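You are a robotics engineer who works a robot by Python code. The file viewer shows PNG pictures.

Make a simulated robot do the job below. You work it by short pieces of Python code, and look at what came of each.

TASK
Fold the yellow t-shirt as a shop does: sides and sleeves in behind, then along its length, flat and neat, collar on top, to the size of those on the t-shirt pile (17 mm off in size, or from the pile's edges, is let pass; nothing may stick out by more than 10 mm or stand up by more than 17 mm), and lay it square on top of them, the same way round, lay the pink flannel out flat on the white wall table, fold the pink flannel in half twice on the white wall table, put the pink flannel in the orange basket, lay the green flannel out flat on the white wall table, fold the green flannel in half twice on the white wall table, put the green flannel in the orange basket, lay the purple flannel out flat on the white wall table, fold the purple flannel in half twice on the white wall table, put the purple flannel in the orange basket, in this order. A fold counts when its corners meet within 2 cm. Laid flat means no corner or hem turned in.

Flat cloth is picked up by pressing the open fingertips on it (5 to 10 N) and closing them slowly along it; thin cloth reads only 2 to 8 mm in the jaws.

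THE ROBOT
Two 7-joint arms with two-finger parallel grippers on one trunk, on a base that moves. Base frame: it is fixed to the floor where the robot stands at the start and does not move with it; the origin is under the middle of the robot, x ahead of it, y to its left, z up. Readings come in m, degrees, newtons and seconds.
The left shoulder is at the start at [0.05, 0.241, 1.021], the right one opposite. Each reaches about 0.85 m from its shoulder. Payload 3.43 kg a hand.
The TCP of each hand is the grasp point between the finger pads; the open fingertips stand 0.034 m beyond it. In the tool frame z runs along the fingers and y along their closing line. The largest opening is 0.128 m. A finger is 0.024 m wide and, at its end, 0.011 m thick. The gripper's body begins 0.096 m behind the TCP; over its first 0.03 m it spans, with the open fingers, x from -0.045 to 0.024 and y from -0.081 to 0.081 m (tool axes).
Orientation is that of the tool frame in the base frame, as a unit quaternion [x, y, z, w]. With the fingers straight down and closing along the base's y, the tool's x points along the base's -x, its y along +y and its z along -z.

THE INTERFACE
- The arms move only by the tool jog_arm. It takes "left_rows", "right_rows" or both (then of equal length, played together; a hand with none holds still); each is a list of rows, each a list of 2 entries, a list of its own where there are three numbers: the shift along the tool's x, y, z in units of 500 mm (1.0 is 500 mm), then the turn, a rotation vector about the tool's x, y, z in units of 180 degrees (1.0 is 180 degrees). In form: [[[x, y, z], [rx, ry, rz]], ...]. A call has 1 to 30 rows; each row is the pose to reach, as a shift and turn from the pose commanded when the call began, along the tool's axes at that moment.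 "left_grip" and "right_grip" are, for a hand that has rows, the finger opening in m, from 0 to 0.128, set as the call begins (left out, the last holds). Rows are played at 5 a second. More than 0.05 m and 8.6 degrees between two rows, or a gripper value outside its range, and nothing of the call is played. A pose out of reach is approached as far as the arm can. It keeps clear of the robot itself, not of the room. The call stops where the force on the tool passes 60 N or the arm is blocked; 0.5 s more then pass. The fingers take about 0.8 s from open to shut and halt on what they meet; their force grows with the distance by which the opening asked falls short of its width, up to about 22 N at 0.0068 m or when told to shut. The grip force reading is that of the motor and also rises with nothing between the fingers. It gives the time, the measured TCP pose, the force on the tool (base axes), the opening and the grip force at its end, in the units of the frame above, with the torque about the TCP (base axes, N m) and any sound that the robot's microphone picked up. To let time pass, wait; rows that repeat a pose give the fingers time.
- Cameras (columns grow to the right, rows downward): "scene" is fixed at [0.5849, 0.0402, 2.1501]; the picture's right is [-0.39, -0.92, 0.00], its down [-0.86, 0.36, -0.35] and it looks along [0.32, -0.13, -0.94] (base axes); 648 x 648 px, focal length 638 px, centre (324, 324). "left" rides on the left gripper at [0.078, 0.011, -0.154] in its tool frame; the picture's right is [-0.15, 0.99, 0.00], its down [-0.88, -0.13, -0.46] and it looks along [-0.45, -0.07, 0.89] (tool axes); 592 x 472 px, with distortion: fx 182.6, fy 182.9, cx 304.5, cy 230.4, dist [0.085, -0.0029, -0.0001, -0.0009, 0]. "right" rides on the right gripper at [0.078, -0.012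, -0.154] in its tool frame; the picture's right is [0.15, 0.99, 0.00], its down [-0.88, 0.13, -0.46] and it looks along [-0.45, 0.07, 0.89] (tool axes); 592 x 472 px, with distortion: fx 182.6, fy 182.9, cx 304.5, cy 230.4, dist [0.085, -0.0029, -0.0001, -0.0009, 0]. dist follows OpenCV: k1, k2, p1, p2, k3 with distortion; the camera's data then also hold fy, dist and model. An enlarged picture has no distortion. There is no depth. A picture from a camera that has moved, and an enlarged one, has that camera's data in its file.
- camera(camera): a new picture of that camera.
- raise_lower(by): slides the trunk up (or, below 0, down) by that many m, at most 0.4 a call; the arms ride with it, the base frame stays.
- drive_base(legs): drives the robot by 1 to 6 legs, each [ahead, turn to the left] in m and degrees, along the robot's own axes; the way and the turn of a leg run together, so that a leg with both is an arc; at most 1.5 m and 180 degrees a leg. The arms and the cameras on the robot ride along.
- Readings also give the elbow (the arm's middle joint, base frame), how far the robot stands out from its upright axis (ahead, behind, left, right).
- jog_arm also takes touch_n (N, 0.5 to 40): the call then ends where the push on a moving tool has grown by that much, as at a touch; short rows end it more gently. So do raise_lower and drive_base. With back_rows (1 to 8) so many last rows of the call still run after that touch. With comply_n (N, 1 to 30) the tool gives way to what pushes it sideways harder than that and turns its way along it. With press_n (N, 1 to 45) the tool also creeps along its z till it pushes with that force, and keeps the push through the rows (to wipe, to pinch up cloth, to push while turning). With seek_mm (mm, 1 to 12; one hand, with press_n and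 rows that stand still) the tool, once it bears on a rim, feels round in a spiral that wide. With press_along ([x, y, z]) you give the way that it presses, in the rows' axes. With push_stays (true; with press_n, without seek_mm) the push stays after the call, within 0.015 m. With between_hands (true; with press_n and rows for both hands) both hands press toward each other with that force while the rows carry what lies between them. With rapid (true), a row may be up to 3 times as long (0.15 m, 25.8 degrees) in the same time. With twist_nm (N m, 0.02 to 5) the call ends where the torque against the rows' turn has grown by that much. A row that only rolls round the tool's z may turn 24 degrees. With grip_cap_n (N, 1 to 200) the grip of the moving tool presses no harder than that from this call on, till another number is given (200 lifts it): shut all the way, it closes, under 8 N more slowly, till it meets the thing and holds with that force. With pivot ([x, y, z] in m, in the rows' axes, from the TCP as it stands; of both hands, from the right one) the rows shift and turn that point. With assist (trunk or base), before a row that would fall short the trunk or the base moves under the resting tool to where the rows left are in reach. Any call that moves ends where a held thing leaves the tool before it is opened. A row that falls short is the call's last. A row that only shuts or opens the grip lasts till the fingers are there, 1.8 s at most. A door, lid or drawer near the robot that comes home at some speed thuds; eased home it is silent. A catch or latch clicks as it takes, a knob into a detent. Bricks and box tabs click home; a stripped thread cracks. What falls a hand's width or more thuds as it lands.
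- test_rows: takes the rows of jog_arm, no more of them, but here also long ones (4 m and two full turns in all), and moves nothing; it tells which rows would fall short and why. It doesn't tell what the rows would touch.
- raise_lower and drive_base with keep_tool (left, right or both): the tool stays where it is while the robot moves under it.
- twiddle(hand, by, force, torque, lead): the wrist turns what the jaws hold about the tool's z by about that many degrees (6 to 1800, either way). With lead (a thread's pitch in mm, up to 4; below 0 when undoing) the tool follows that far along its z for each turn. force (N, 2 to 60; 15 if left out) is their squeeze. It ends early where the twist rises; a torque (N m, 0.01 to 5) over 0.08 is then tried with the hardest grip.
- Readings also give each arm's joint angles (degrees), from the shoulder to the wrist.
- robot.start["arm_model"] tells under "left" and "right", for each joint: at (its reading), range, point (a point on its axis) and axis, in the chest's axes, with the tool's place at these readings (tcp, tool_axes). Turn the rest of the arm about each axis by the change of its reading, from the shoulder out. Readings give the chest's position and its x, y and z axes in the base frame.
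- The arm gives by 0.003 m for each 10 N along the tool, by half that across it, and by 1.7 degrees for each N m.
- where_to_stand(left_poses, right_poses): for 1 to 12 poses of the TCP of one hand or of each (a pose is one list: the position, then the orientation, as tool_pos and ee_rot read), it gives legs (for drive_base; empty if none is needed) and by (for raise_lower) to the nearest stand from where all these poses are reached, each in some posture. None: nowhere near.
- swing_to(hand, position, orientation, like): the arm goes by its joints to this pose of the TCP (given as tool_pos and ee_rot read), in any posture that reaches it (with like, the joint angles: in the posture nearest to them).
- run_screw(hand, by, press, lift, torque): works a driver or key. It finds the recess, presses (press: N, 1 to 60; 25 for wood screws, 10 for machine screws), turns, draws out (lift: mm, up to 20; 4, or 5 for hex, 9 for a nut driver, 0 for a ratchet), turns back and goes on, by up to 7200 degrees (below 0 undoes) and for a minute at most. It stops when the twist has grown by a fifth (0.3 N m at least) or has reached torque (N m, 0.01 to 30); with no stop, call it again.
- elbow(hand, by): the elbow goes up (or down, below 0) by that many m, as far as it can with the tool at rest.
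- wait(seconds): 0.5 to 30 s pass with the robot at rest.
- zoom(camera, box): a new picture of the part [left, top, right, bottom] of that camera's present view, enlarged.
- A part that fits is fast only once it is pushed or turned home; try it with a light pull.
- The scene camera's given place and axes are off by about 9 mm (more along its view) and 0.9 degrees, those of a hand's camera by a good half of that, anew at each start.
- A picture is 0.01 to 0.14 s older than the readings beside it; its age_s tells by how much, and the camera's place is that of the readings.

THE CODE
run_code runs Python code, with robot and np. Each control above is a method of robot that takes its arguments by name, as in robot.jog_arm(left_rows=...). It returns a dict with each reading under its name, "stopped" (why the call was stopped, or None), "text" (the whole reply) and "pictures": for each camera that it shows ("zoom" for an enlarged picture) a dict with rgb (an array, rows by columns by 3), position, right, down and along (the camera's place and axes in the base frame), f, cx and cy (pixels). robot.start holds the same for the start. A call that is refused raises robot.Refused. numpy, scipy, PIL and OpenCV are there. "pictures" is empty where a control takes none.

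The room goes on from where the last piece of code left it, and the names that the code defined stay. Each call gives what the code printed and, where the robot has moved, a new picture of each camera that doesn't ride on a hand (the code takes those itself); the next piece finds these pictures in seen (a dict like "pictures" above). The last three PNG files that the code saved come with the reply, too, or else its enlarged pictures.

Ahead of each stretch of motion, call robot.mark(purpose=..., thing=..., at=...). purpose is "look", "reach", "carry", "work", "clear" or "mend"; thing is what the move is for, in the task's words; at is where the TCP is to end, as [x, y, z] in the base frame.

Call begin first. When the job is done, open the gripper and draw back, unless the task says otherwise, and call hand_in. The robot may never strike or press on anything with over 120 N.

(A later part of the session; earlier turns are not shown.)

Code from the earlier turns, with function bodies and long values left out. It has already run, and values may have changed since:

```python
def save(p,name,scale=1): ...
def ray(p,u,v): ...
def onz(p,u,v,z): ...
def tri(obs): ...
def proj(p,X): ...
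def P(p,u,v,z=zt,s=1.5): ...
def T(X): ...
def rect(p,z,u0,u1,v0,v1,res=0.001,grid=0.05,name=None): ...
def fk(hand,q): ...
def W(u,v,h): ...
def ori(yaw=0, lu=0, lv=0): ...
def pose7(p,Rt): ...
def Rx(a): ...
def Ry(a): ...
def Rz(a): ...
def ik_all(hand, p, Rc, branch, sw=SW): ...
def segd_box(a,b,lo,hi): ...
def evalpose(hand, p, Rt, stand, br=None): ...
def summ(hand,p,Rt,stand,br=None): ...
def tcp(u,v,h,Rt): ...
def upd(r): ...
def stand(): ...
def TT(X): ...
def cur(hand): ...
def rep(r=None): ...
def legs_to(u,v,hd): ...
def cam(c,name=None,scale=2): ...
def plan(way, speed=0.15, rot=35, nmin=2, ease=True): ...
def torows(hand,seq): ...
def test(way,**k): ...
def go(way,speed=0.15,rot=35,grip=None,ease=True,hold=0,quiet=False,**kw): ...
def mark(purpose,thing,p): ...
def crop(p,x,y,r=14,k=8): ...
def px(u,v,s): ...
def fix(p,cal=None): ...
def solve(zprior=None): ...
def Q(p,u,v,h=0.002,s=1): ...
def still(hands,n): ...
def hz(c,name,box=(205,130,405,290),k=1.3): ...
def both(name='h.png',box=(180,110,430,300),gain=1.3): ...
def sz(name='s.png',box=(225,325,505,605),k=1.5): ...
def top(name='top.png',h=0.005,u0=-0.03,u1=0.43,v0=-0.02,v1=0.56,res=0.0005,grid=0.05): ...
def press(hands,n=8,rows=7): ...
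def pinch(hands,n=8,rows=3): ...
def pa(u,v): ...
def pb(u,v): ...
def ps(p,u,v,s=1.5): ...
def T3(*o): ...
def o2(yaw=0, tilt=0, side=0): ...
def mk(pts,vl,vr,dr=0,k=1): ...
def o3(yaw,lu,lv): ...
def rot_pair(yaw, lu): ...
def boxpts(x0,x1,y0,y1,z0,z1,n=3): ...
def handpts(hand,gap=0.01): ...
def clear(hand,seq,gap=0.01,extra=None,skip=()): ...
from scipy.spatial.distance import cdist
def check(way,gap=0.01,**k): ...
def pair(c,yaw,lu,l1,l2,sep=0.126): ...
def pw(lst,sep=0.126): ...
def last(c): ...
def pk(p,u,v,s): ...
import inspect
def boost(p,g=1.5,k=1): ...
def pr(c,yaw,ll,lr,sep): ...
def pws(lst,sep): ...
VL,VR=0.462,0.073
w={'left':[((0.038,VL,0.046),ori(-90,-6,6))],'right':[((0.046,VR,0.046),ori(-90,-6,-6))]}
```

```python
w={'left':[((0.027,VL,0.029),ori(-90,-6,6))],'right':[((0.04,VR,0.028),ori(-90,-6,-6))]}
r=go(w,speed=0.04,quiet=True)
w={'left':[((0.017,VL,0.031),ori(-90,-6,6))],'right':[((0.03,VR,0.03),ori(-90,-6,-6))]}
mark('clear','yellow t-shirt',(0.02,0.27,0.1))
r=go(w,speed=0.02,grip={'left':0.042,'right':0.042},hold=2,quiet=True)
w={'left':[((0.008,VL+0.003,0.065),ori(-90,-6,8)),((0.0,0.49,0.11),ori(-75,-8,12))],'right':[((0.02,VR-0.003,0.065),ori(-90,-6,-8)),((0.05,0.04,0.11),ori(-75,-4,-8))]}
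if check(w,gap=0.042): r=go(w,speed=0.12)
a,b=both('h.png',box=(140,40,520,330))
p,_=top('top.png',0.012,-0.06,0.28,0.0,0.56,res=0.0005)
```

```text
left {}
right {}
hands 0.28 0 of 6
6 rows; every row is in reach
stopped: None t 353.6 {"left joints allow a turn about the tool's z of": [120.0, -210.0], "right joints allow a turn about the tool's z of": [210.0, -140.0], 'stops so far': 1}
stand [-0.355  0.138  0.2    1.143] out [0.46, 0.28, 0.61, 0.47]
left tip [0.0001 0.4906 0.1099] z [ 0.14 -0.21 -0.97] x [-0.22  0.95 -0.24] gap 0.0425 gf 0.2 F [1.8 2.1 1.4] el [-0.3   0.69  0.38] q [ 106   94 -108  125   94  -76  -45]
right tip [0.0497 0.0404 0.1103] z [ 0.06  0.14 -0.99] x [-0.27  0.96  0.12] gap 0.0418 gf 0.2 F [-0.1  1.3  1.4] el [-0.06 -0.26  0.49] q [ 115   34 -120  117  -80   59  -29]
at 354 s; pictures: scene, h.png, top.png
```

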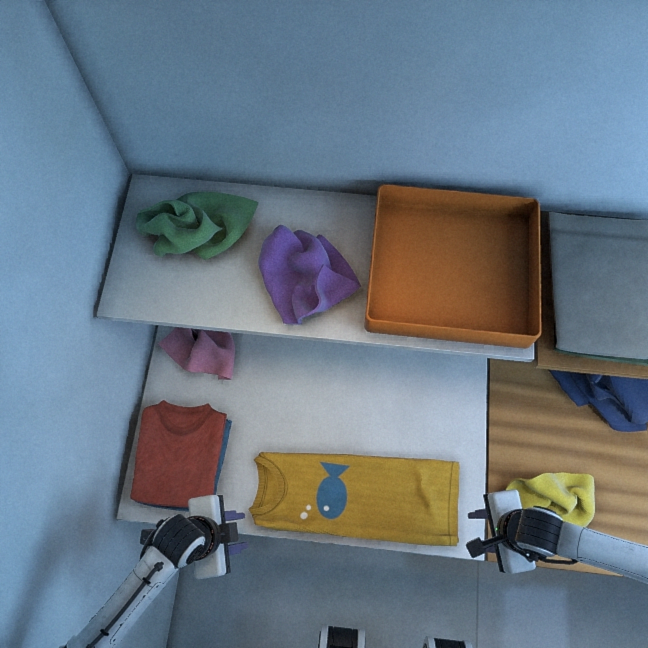

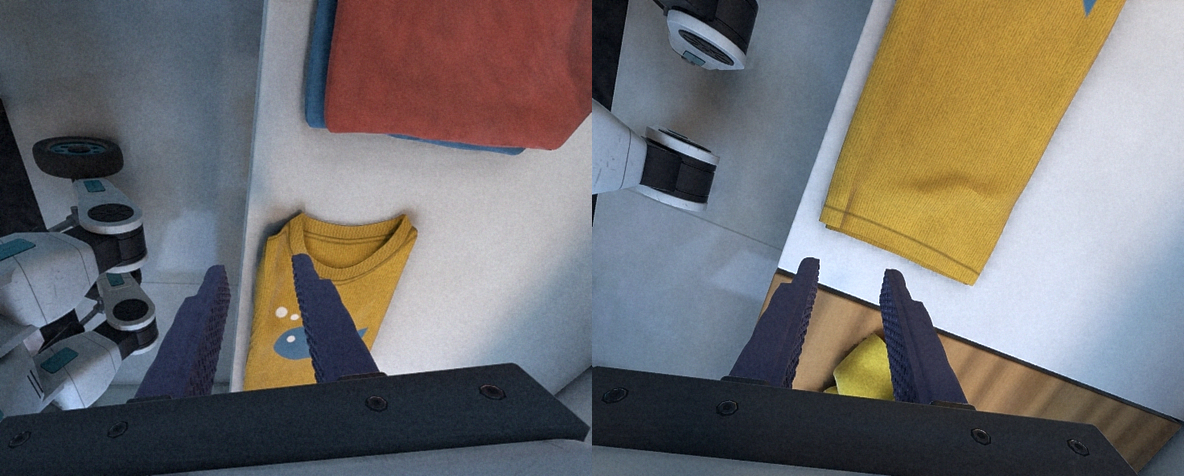

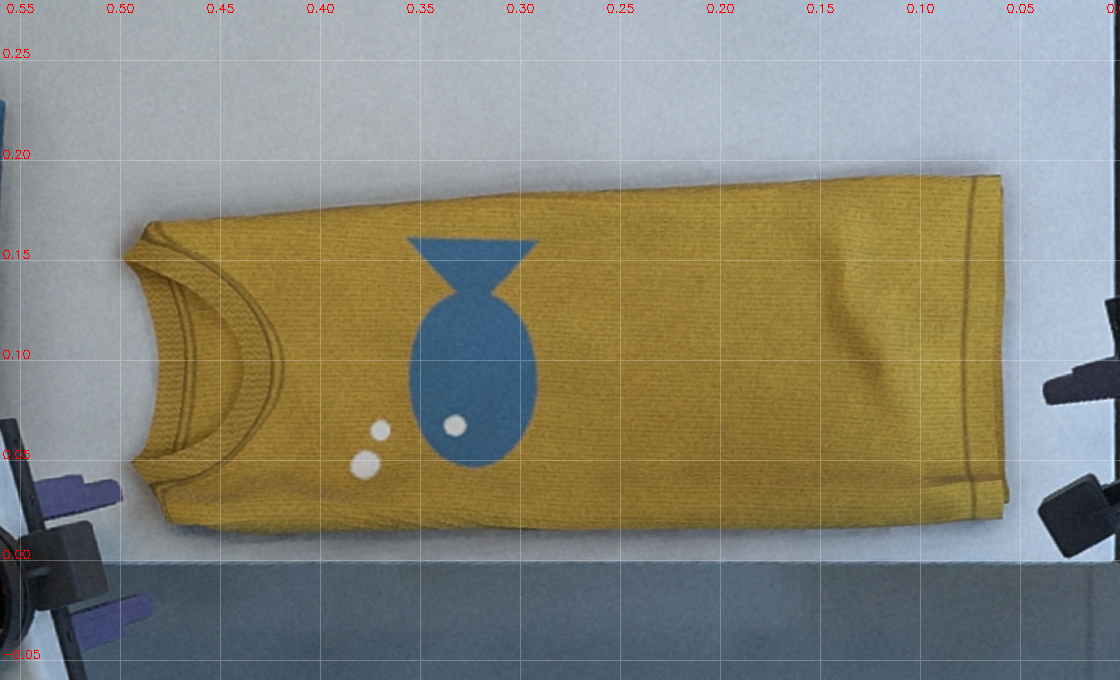

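```python
HP={h:np.vstack(list(handpts(h,0.045).values())) for h in('left','right')}
def hd(pl,pr_): return cdist(pl[0]+HP['left']@pl[1].T,pr_[0]+HP['right']@pr_[1].T).min()
for sep in (0.066,0.072,0.08):
    for D in (22,24,26,28,30,32):
        l,r_=pair((0.1,0.267,0.008),0,0,-5,-5+D,sep)
        print(sep,D,round(hd(l,r_),3),end=' | ')
    print()
for l2 in (18,21,24,27):
    l,r_=pair((0.102,0.267,0.008),0,0,-5,l2,0.072)
    l_,r2=pair((0.102,0.267,0.06),0,0,-5,l2,0.072)
    print(l2,clear('right',[r_,r2],0.045))
for l1 in (4,6,8,10,12):
    l,r_=pair((0.06,0.654,0.06),-90,0,l1,l1+28,0.072);print(l1,clear('left',[l],0.045))
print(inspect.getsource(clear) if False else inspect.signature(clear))
print({k:(np.round(v.min(0),3),np.round(v.max(0),3)) for k,v in handpts('left',0.045).items()})
```

```text
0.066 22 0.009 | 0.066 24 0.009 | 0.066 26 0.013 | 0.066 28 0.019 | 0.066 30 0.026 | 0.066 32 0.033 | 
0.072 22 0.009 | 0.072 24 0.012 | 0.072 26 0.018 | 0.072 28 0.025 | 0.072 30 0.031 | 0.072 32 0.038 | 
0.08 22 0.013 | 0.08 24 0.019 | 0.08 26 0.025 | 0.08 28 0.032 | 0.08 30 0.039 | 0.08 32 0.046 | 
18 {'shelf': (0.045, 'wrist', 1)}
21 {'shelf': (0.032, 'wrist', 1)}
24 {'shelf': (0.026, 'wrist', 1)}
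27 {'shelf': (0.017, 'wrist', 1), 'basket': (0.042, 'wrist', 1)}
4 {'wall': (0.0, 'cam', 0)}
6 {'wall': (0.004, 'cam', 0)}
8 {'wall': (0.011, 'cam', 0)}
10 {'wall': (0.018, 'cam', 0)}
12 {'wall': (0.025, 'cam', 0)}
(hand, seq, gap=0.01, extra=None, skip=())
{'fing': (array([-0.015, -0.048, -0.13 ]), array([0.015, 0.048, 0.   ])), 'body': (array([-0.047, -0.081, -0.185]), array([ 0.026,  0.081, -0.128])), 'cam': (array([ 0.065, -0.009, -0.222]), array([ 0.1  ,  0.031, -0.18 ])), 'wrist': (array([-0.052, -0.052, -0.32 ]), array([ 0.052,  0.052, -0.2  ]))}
at 354 s; pictures: none, as the robot has not moved
```

```python
w={'left':[((0.03,0.41,0.11),ori(-45,-8,6)),((0.045,0.35,0.09),ori(-15,-8,2))],'right':[((0.09,0.09,0.11),ori(-45,0,-8)),((0.12,0.15,0.09),ori(-15,8,-6))]}
if check(w,gap=0.046):
    mark('reach','yellow t-shirt',(0.1,0.267,0.008))
    r=go(w,speed=0.15,rot=50,grip={'left':0.046,'right':0.046})
    r=upd(robot.drive_base(legs=[[0.03,0],[0.024,30]],keep_tool='both'));rep(r)
SEP=0.072
w=pw([((0.102,0.267,0.06),1.7,0,-4,24),((0.102,0.267,0.02),1.7,0,-4,24)],sep=SEP)
w['left'].insert(0,((0.05,0.30,0.08),ori(-4,-10,0)));w['right'].insert(0,((0.145,0.225,0.08),ori(-4,20,-2)))
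check(w,gap=0.046)
```

```text
left {}
right {}
hands 0.094 10 of 11
11 rows; every row is in reach
stopped: None t 356.1 {"left joints allow a turn about the tool's z of": [220.0, -110.0], "right joints allow a turn about the tool's z of": [300.0, -70.0], 'stops so far': 1}
stand [-0.355  0.138  0.2    1.142] out [0.56, 0.28, 0.55, 0.33]
left tip [0.0454 0.3504 0.0901] z [ 0.14 -0.03 -0.99] x [-0.95  0.26 -0.14] gap 0.0455 gf 0.0 F [0.5 2.4 1.3] el [-0.12  0.62  0.42] q [ 104   56 -112  126   84  -73   55]
right tip [0.1199 0.1501 0.0903] z [-0.13  0.11 -0.99] x [-0.95  0.26  0.16] gap 0.0457 gf 0.1 F [1.1 2.2 1.1] el [ 0.   -0.13  0.42] q [  98    8 -108   73  -67   75 -105]
stopped: None t 362.1 {'stops so far': 1}
stand [-0.301  0.142 29.5    1.142] out [0.45, 0.28, 0.38, 0.56]
left tip [0.0468 0.3463 0.0899] z [ 0.14 -0.04 -0.99] x [-0.95  0.27 -0.14] gap 0.0455 gf 0.1 F [0.1 2.6 1.3] el [-0.16  0.59  0.43] q [  99   19 -105  109   89  -70   44]
right tip [0.1199 0.1453 0.0901] z [-0.13  0.11 -0.99] x [-0.95  0.26  0.16] gap 0.0457 gf 0.2 F [-1.2  2.3  0. ] el [ 0.14 -0.17  0.44] q [ 111   56 -120  121  -78   67  -77]
left {}
right {'shelf': (0.022, 'wrist', 4), 'basket': (0.047, 'wrist', 3)}
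hands 0.025 5 of 8
8 rows; every row is in reach
at 362 s; pictures: scene
```

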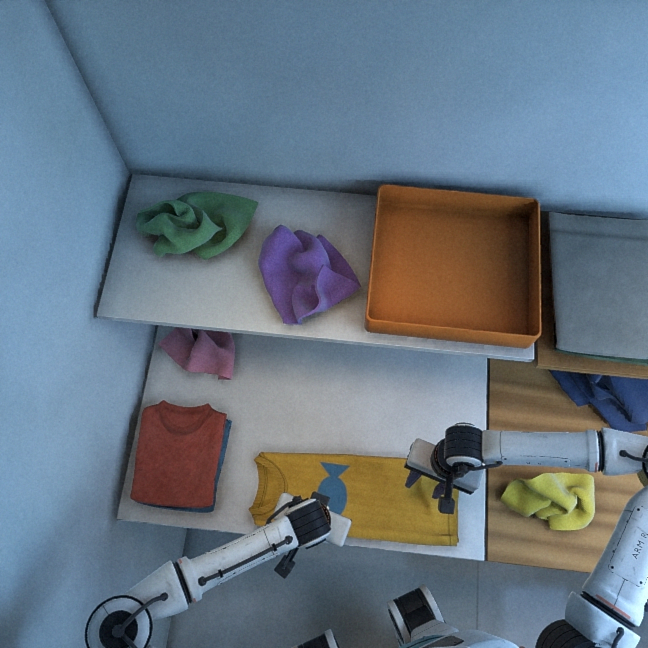

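```python
am=robot.start['arm_model']['right']
print(am.keys() if isinstance(am,dict) else type(am))
import json
print(json.dumps(am)[:1800])
s=sz('s.png',(400,400,560,560),1.5)
```

```text
dict_keys(['at', 'range', 'point', 'axis', 'slides', 'tcp', 'tool_axes'])
{"at": [113.81, 56.81, -76.07, 112.02, -63.03, 115.16, -117.04], "range": [[-66.0, 170.0], [-23.0, 147.0], [-147.0, 147.0], [2.0, 144.0], [-164.0, 164.0], [-115.0, 115.0], [-172.0, 172.0]], "point": [[0.05, -0.1767, 0.0], [0.05, -0.2411, 0.0], [0.0966, -0.319, 0.0206], [0.2182, -0.49, 0.0795], [0.2718, -0.4241, 0.1285], [0.3556, -0.2596, 0.2153], [0.3556, -0.2596, 0.1603]], "axis": [[0.0, -1.0, 0.0], [0.4037, 0.0, -0.9149], [0.5008, -0.8369, 0.221], [-0.5761, -0.1318, 0.8067], [0.4111, 0.8063, 0.4253], [-0.8909, 0.4542, 0.0], [0.0001, 0.0002, -1.0]], "slides": [false, false, false, false, false, false, false], "tcp": [0.3556, -0.2595, -0.0207], "tool_axes": [[-1.0, -0.0005, -0.0001], [-0.0005, 1.0, 0.0002], [0.0001, 0.0002, -1.0]]}
at 362 s; pictures: s.png
```

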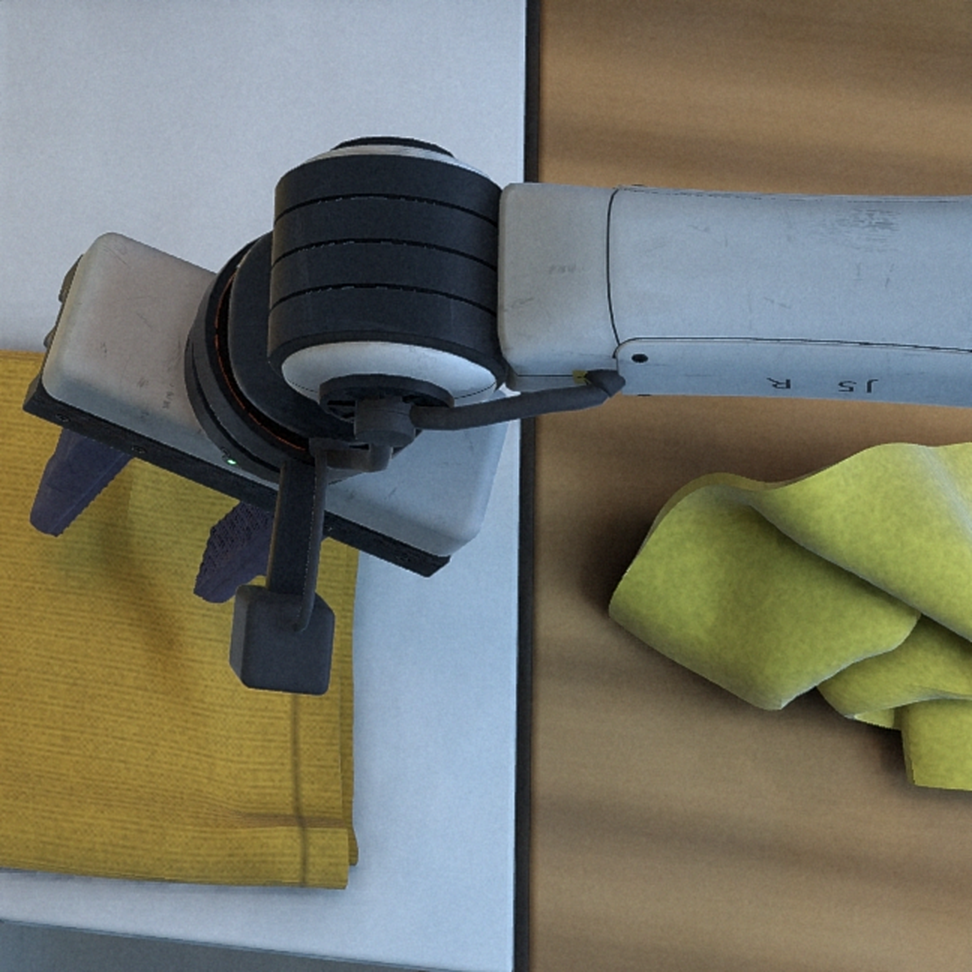

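```python
r=go(w,speed=0.12,rot=35,quiet=True)
r=press(['left','right'],9,8)
a,b=both('h.png',box=(170,60,450,300))
```

```text
stopped: None t 366.5 {'left_mean force': [0.72, 0.96, 3.01], 'right_mean force': [2.47, 0.16, 5.97], "left joints allow a turn about the tool's z of": [230.0, -130.0], "right joints allow a turn about the tool's z of": [300.0, -60.0], 'stops so far': 1}
stand [-0.301  0.142 29.5    1.142] out [0.6, 0.28, 0.3, 0.42]
left tip [0.0665 0.2659 0.009 ] z [ 0.07  0.01 -1.  ] x [-1.   -0.03 -0.07] gap 0.0455 gf 0.6 F [-0.6  1.1  4.8] el [-0.1   0.51  0.38] q [  90   -1 -109   92   85  -70   67]
right tip [0.134  0.2682 0.0111] z [-0.4  -0.01 -0.91] x [-0.91 -0.03  0.4 ] gap 0.0455 gf 0.1 F [3.  0.5 8.2] el [0.17 0.01 0.37] q [  89   24 -113   74  -60   75 -112]
at 367 s; pictures: scene, h.png
```

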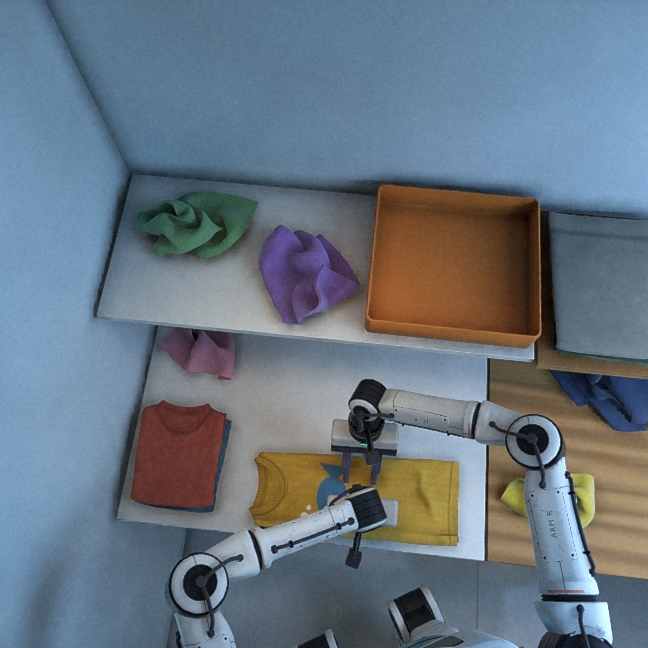

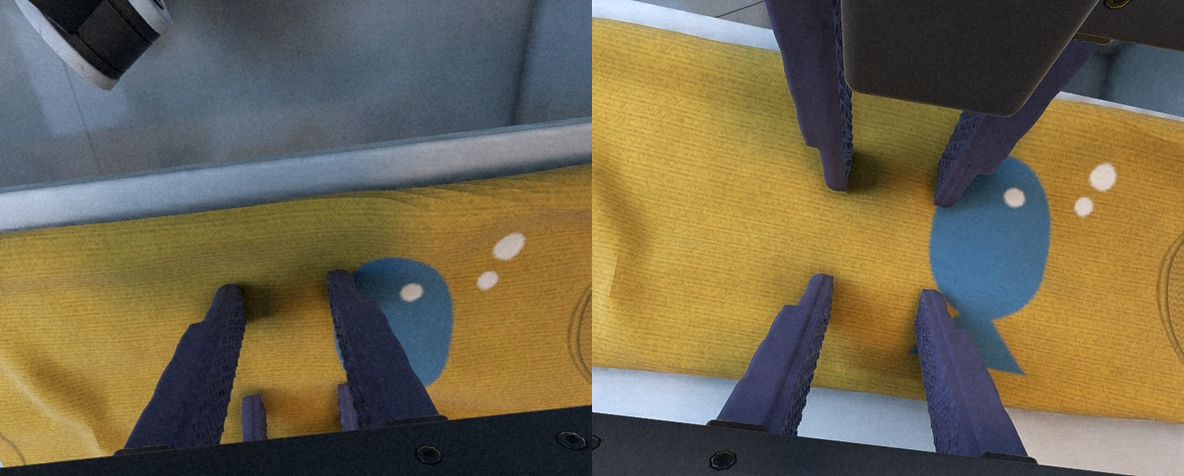

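```python
r=pinch(['left','right'],9,4)
a,b=both('h.png',box=(170,60,450,300))
s=sz('s.png',(240,420,470,600),1.5)
```

```text
stopped: None t 368.8 {'left_mean force': [0.54, 1.43, 8.04], 'right_mean force': [0.56, 1.68, 10.19], "left joints allow a turn about the tool's z of": [230.0, -130.0], "right joints allow a turn about the tool's z of": [300.0, -60.0], 'stops so far': 1}
stand [-0.301  0.142 29.5    1.142] out [0.59, 0.28, 0.3, 0.42]
left tip [0.0668 0.2654 0.0079] z [ 0.07  0.01 -1.  ] x [-1.   -0.03 -0.08] gap 0.0076 gf 16.3 F [0.4 1.1 9.4] el [-0.1   0.51  0.38] q [  90   -1 -109   92   85  -69   67]
right tip [0.1322 0.2682 0.0111] z [-0.4  -0.01 -0.91] x [-0.91 -0.02  0.4 ] gap 0.007 gf 14.9 F [-0.1  3.   9.4] el [0.17 0.   0.37] q [  89   24 -113   74  -60   74 -111]
at 369 s; pictures: scene, h.png, s.png
```

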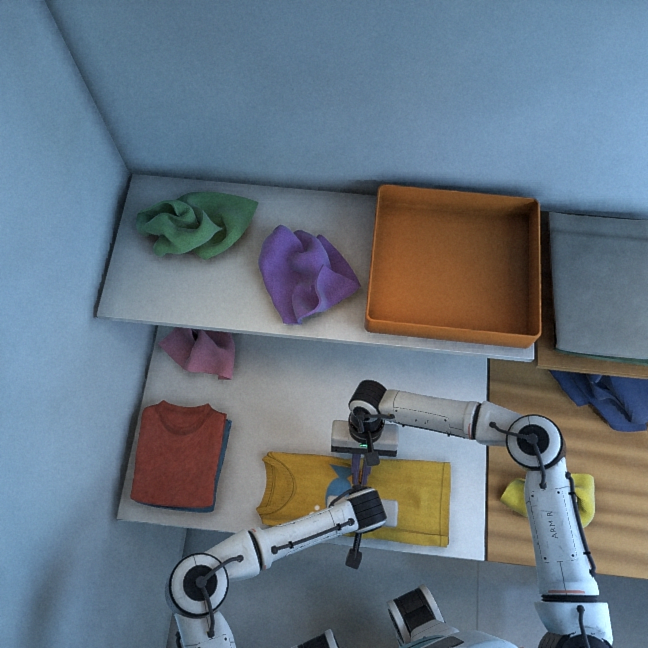

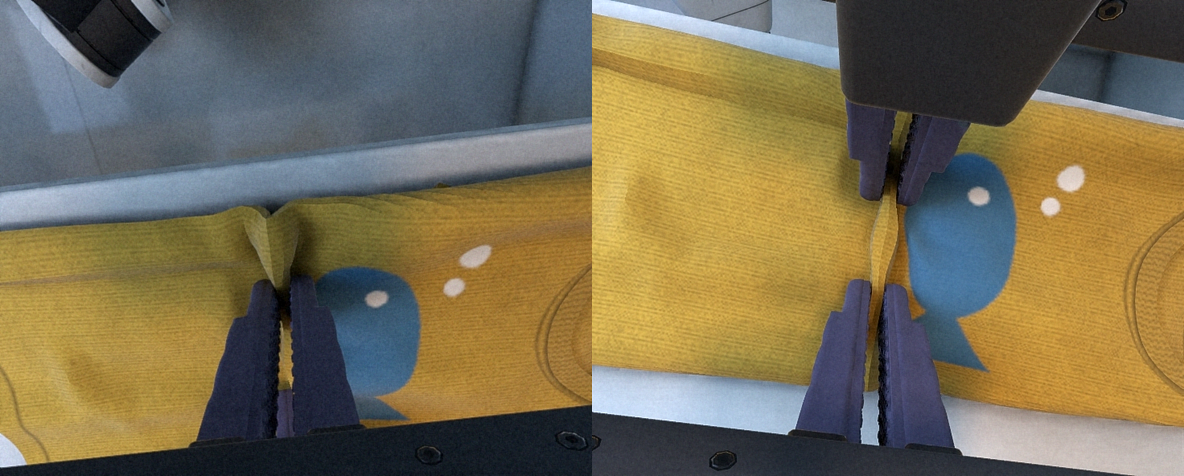

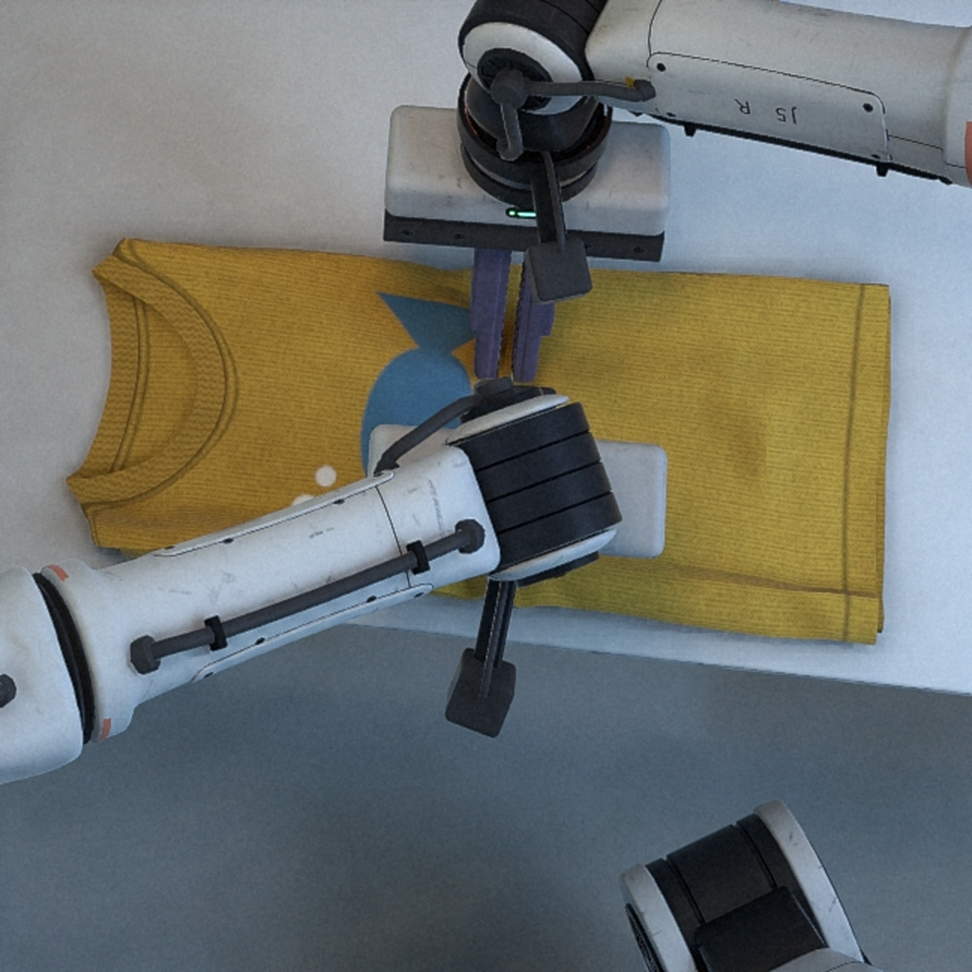

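```python
def pw2(lst,sep=0.0665,dh=0.003):
    w=pw(lst,sep=sep)
    w['left']=[(p-[0,0,dh/2],Rm) for p,Rm in w['left']];w['right']=[(p+[0,0,dh/2],Rm) for p,Rm in w['right']]
    return w
w=pw2([((0.099,0.267,0.06),1.7,0,-5,24),((0.098,0.267,0.15),1.7,0,-5,24),((0.1,0.27,0.235),0,0,-5,24),((0.105,0.30,0.25),-22,-1,-5,24),((0.12,0.34,0.25),-45,-3,-5,24),((0.15,0.39,0.25),-68,-7,-5,24),((0.19,0.45,0.25),-90,-12,-5,24)])
if check(w):
    mark('carry','yellow t-shirt',(0.058,0.654,0.062))
    r=go(w,speed=0.1,rot=30,hold=3)
a=hz('left',None,(220,100,380,260));b=hz('right',None,(215,50,375,250))
boost(a,1.6,1.4).save('a.png');boost(b,1.4,1.4).save('b.png')
s=sz(None,(200,360,360,520));boost(s,1.3,1.3).save('s.png')
```

```text
left {}
right {'shelf': (0.023, 'wrist', 3), 'basket': (0.04, 'wrist', 3)}
hands 0.021 0 of 23
23 rows; every row is in reach
stopped: None t 376.3 {'left_mean force': [1.49, 2.11, 2.1], 'right_mean force': [0.42, 2.14, -0.99], "left joints allow a turn about the tool's z of": [100.0, -240.0], "right joints allow a turn about the tool's z of": [190.0, -170.0], 'stops so far': 1}
stand [-0.301  0.142 29.5    1.143] out [0.65, 0.28, 0.37, 0.38]
left tip [0.1896 0.4837 0.2469] z [ 0.21 -0.09 -0.97] x [ 0.01  1.   -0.09] gap 0.0065 gf 14.6 F [0.3 1.9 2.1] el [-0.15  0.58  0.44] q [100  16 -84  62  96 -90 -72]
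right tip [0.1898 0.4172 0.2516] z [ 0.19  0.41 -0.89] x [-0.08  0.91  0.4 ] gap 0.0061 gf 12.5 F [-0.2  2.3 -0.3] el [0.11 0.02 0.57] q [ 129   16 -123   90  -64   49    1]
at 377 s; pictures: scene, a.png, b.png, s.png
```

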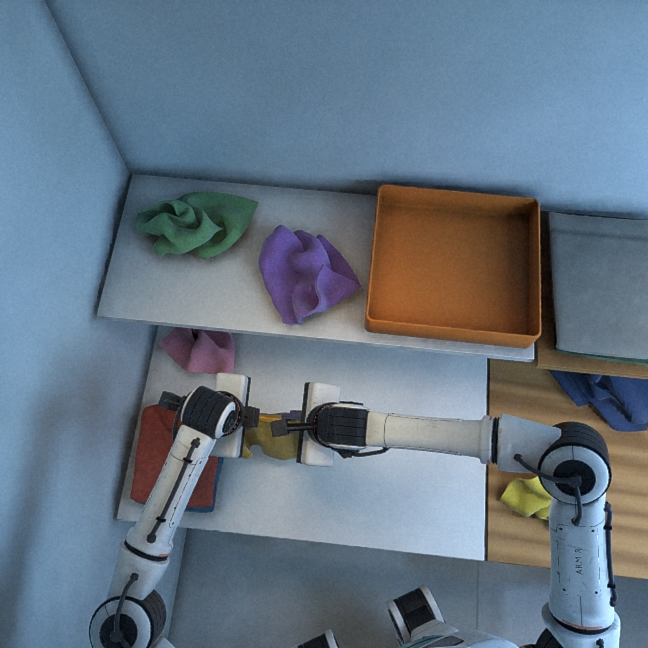

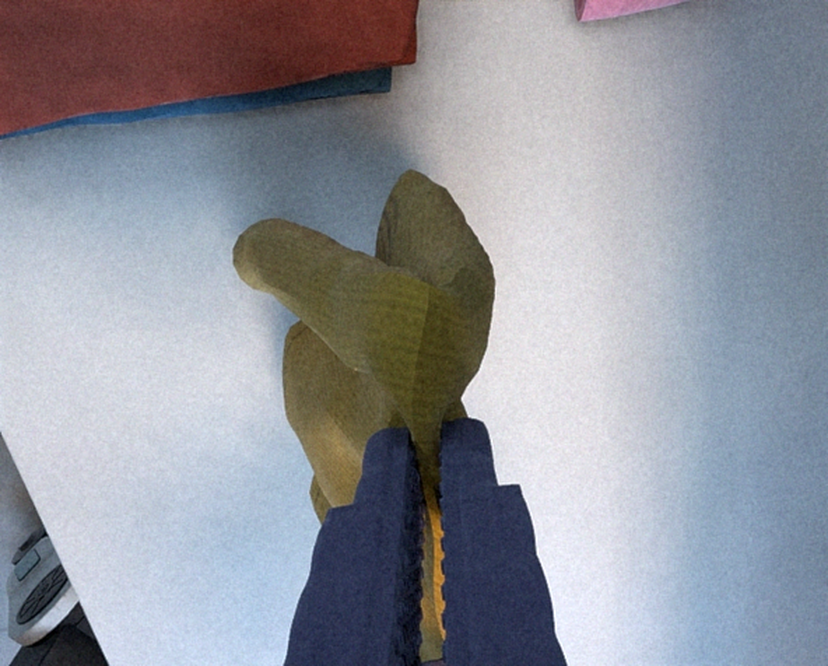

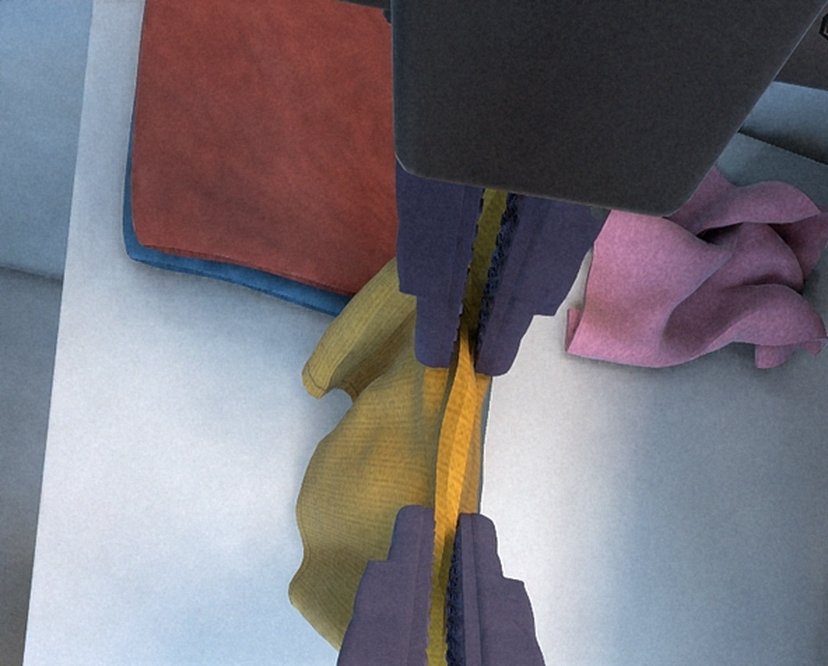

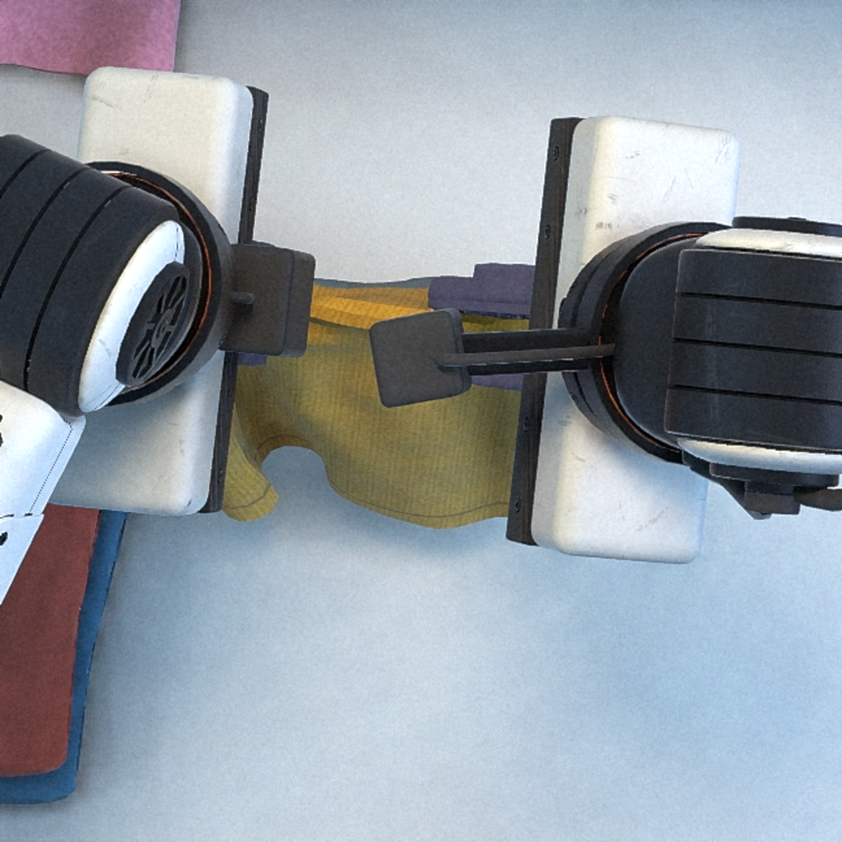

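```python
VC=0.653
w=pw2([((0.24,0.55,0.255),-90,-20,2,30),((0.285,VC,0.25),-90,-30,8,36)])
w2=pw2([((0.24,0.55,0.255),-90,-20,2,30),((0.285,VC,0.25),-90,-30,8,36),((0.3,VC,0.2),-90,-34,8,36),((0.215,VC,0.19),-90,-24,8,36),((0.165,VC,0.168),-90,-18,8,36),((0.12,VC,0.13),-90,-12,8,36),((0.085,VC,0.094),-90,-6,8,36),((0.058,VC,0.062),-90,0,8,36)])
check(w);check(w2)
```

```text
left {'shelf': (0.039, 'body', 9), 'wall': (0.015, 'cam', 9)}
right {'shelf': (0.001, 'body', 9)}
hands 0.022 9 of 10
10 rows; every row is in reach
left {'shelf': (0.017, 'body', 9), 'wall': (0.015, 'cam', 20)}
right {'shelf': (0.0, 'body', 8)}
hands 0.022 20 of 21
21 rows; every row is in reach
at 377 s; pictures: scene
```

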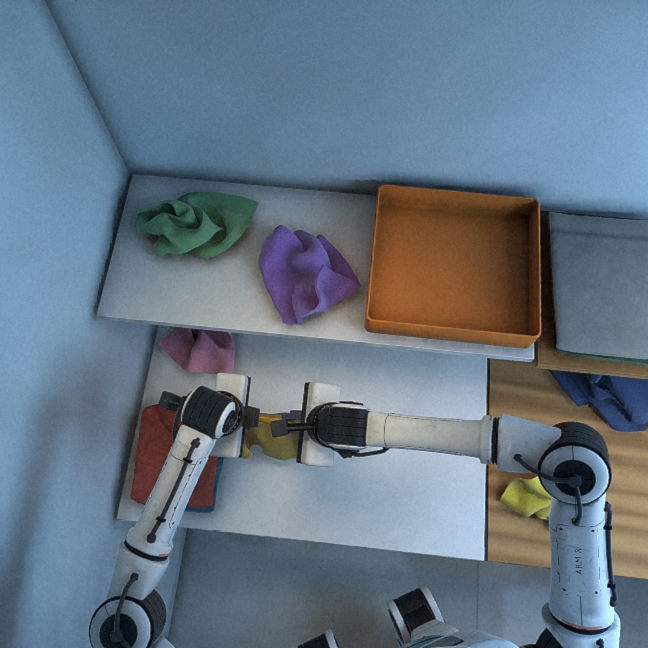

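```python
for u,h in [(0.275,0.25),(0.285,0.25),(0.29,0.22),(0.295,0.2),(0.26,0.195),(0.24,0.25)]:
    o=[]
    for lu in (-20,-30,-35,-40,-45,-50):
        l,r_=pair((u,VC,h),-90,lu,8,36,0.0665)
        c1=clear('left',[l],0.008);c2=clear('right',[r_],0.008)
        o.append((lu,c1.get('shelf',(0.05,))[0],c2.get('shelf',(0.05,))[0]))
    print(u,h,o)
```

```text
0.275 0.25 [(-20, 0.03, 0.0), (-30, 0.046, 0.011), (-35, 0.05, 0.02), (-40, 0.05, 0.03), (-45, 0.05, 0.039), (-50, 0.05, 0.049)]
0.285 0.25 [(-20, 0.029, 0.0), (-30, 0.04, 0.001), (-35, 0.048, 0.01), (-40, 0.05, 0.02), (-45, 0.05, 0.029), (-50, 0.05, 0.039)]
0.29 0.22 [(-20, 0.0, 0.0), (-30, 0.018, 0.003), (-35, 0.031, 0.008), (-40, 0.043, 0.016), (-45, 0.05, 0.025), (-50, 0.05, 0.034)]
0.295 0.2 [(-20, 0.0, 0.0), (-30, 0.013, 0.006), (-35, 0.026, 0.016), (-40, 0.038, 0.023), (-45, 0.05, 0.031), (-50, 0.05, 0.038)]
0.26 0.195 [(-20, 0.023, 0.022), (-30, 0.048, 0.039), (-35, 0.05, 0.047), (-40, 0.05, 0.05), (-45, 0.05, 0.05), (-50, 0.05, 0.05)]
0.24 0.25 [(-20, 0.05, 0.028), (-30, 0.05, 0.046), (-35, 0.05, 0.05), (-40, 0.05, 0.05), (-45, 0.05, 0.05), (-50, 0.05, 0.05)]
at 377 s; pictures: none, as the robot has not moved
```

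```python
w=pw2([((0.225,0.55,0.255),-90,-22,2,30),((0.268,0.64,0.25),-90,-35,8,36),((0.288,VC,0.225),-90,-43,8,36)])
if check(w):
    r=go(w,speed=0.1,rot=25,hold=3)
a=hz('left',None,(170,90,400,280));b=hz('right',None,(150,90,380,290))
boost(a,1.7,1.4).save('a.png');boost(b,1.5,1.4).save('b.png')
s=sz(None,(110,320,290,500));boost(s,1.3,1.3).save('s.png')
```

```text
left {'wall': (0.015, 'cam', 10)}
right {'shelf': (0.023, 'body', 10)}
hands 0.022 10 of 11
11 rows; every row is in reach
stopped: None t 380.9 {'left_mean force': [0.83, 2.4, 0.11], 'right_mean force': [-1.73, 2.72, -0.27], "left joints allow a turn about the tool's z of": [80.0, -260.0], "right joints allow a turn about the tool's z of": [190.0, -170.0], 'stops so far': 1}
stand [-0.301  0.142 29.5    1.142] out [0.8, 0.28, 0.43, 0.3]
left tip [0.2884 0.6856 0.2231] z [ 0.68  0.13 -0.72] x [-0.09  0.99  0.1 ] gap 0.0061 gf 13.3 F [0.3 2.3 0.4] el [-0.19  0.63  0.39] q [ 91  28 -84  57  78 -53 -85]
right tip [0.2881 0.6195 0.2265] z [ 0.55  0.59 -0.59] x [-0.4   0.81  0.43] gap 0.0059 gf 12.9 F [-2.5  1.1  0. ] el [0.08 0.17 0.44] q [ 103  -12 -120   47 -104   38    4]
at 383 s; pictures: scene, a.png, b.png, s.png
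```

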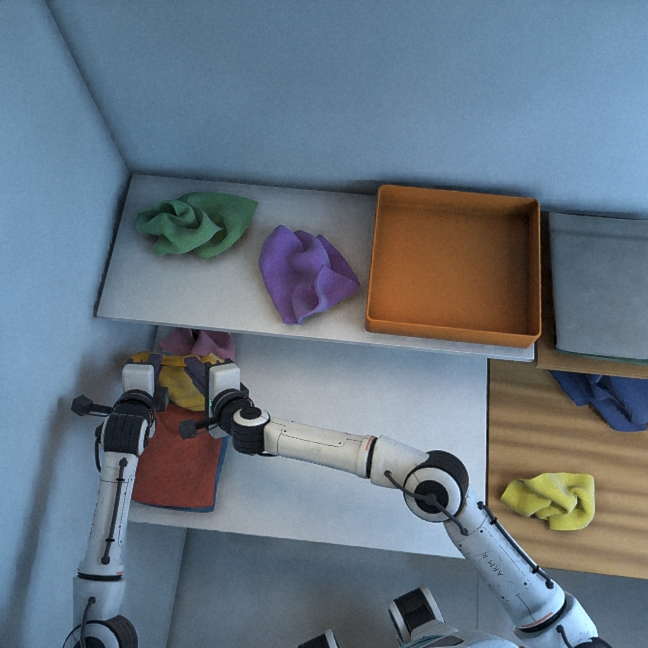

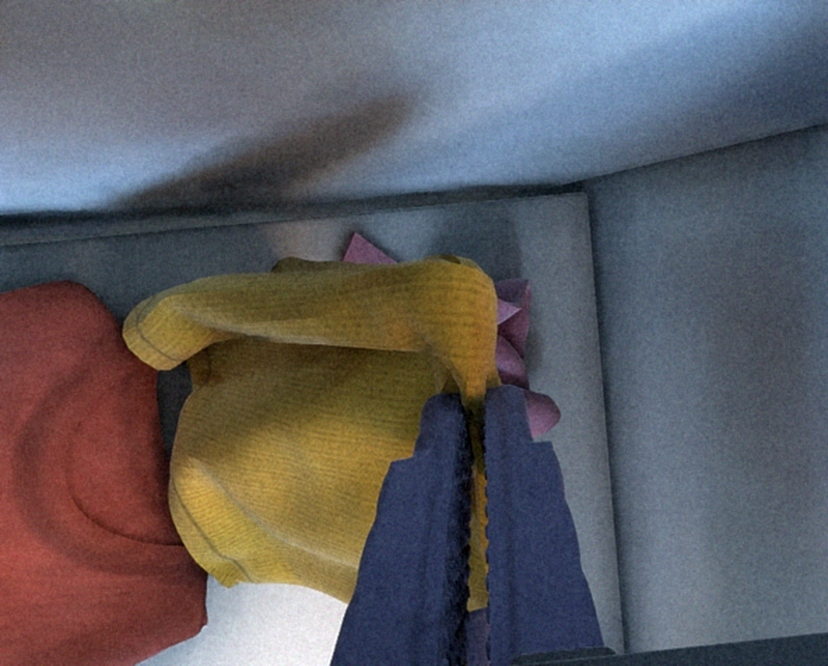

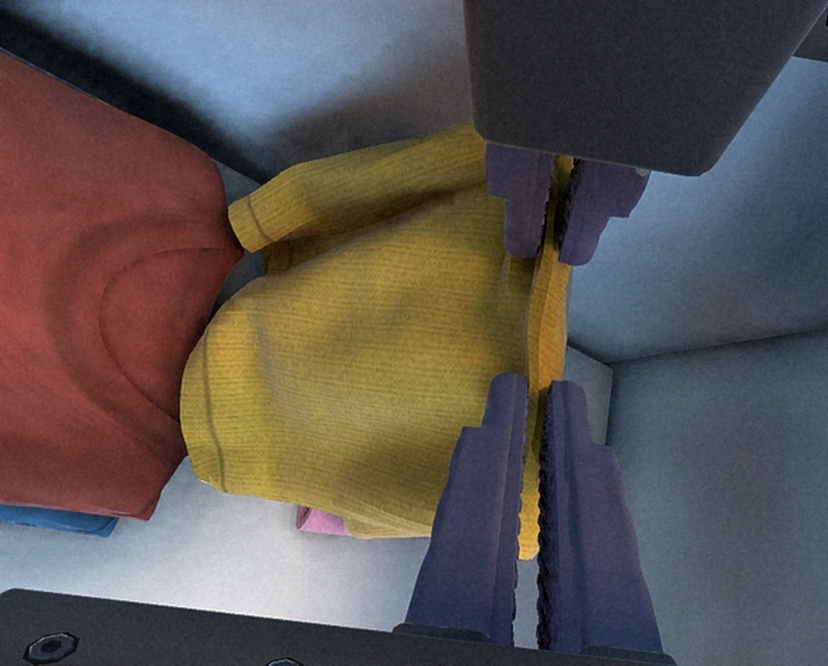

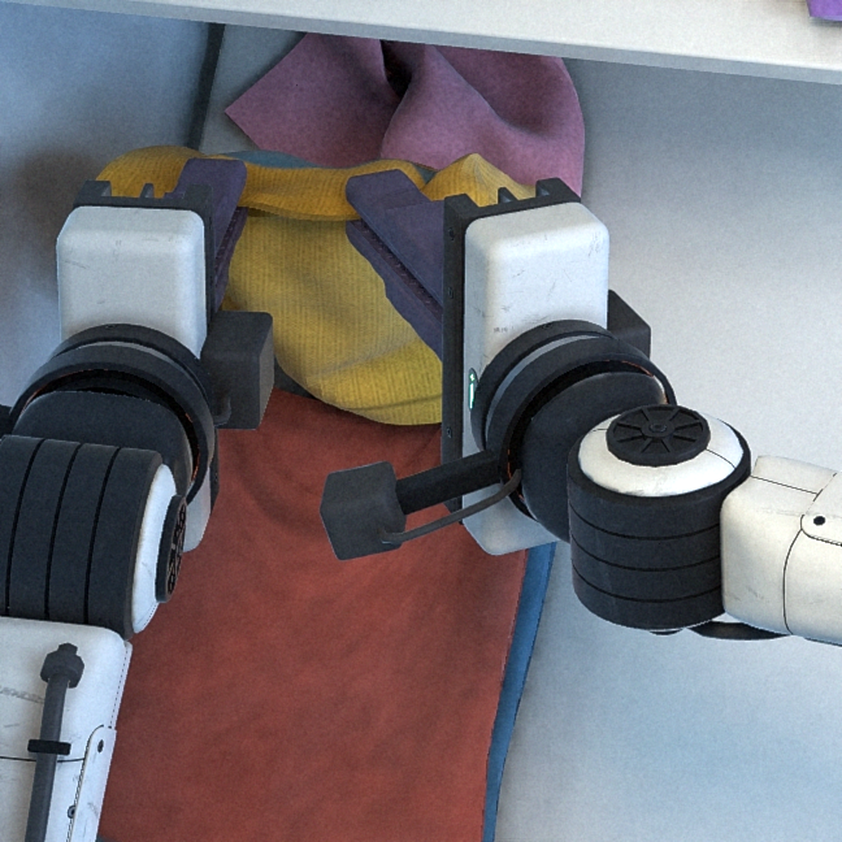

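```python
print(T3(pk(a,160,370,1.4),pk(b,246,253,1.4)))
print(T3(pk(a,190,385,1.4),pk(b,268,276,1.4)))
for xy in [(160,295),(125,325),(140,360),(160,370),(185,360),(192,385),(178,425),(168,480),(180,535),(205,570),(230,588),(245,582)]: print('L',xy,np.round(Q(a,*xy,0.04,1.4),3))
for xy in [(230,205),(246,253),(268,276),(215,315),(182,380),(182,430),(192,472),(222,492)]: print('R',xy,np.round(Q(b,*xy,0.04,1.4),3))
```

```text
(array([0.2521, 0.7069, 0.0465]), [0.0005, 0.0005])
(array([0.262, 0.698, 0.052]), [0.001, 0.001])
L (160, 295) [0.263 0.739 0.04 ]
L (125, 325) [0.245 0.729 0.04 ]
L (140, 360) [0.246 0.713 0.04 ]
L (160, 370) [0.253 0.706 0.04 ]
L (185, 360) [0.266 0.709 0.04 ]
L (192, 385) [0.265 0.697 0.04 ]
L (178, 425) [0.254 0.68  0.04 ]
L (168, 480) [0.242 0.656 0.04 ]
L (180, 535) [0.24  0.628 0.04 ]
L (205, 570) [0.246 0.606 0.04 ]
L (230, 588) [0.255 0.591 0.04 ]
L (245, 582) [0.264 0.591 0.04 ]
R (230, 205) [0.243 0.73  0.04 ]
R (246, 253) [0.255 0.71  0.04 ]
R (268, 276) [0.268 0.703 0.04 ]
R (215, 315) [0.247 0.673 0.04 ]
R (182, 380) [0.239 0.637 0.04 ]
R (182, 430) [0.243 0.614 0.04 ]
R (192, 472) [0.251 0.596 0.04 ]
R (222, 492) [0.267 0.589 0.04 ]
at 383 s; pictures: none, as the robot has not moved
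```

```python
w=pw2([((0.308,VC,0.218),-90,-53,8,36),((0.312,VC,0.192),-90,-50,8,36),((0.26,VC,0.188),-90,-34,8,36),((0.215,VC,0.185),-90,-24,8,36),((0.18,VC,0.172),-90,-18,8,36)])
if check(w):
    r=go(w,speed=0.06,rot=20,hold=1)
a=hz('left',None,(190,90,420,280));b=hz('right',None,(170,90,400,290))
boost(a,1.7,1.4).save('a.png');boost(b,1.5,1.4).save('b.png')
s=sz(None,(110,340,290,520));boost(s,1.3,1.3).save('s.png')
```

```text
left {'shelf': (0.042, 'body', 3), 'wall': (0.014, 'cam', 0)}
right {'shelf': (0.02, 'body', 1)}
hands 0.022 3 of 10
10 rows; every row is in reach
stopped: None t 387.4 {"left joints allow a turn about the tool's z of": [80.0, -260.0], "right joints allow a turn about the tool's z of": [170.0, -170.0], 'stops so far': 1}
stand [-0.301  0.142 29.5    1.142] out [0.71, 0.28, 0.44, 0.3]
left tip [0.1805 0.6855 0.1705] z [ 0.3   0.13 -0.94] x [-0.05  0.99  0.12] gap 0.0052 gf 21.4 F [1.  2.9 2.5] el [-0.2   0.63  0.4 ] q [ 94  29 -89  59  84 -76 -88]
right tip [0.1801 0.6194 0.1735] z [ 0.25  0.59 -0.77] x [-0.18  0.81  0.56] gap 0.0052 gf 22.1 F [-2.5  1.8  0. ] el [0.09 0.16 0.42] q [  97   -9 -104   53  -95   47    2]
at 388 s; pictures: scene, a.png, b.png, s.png
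```

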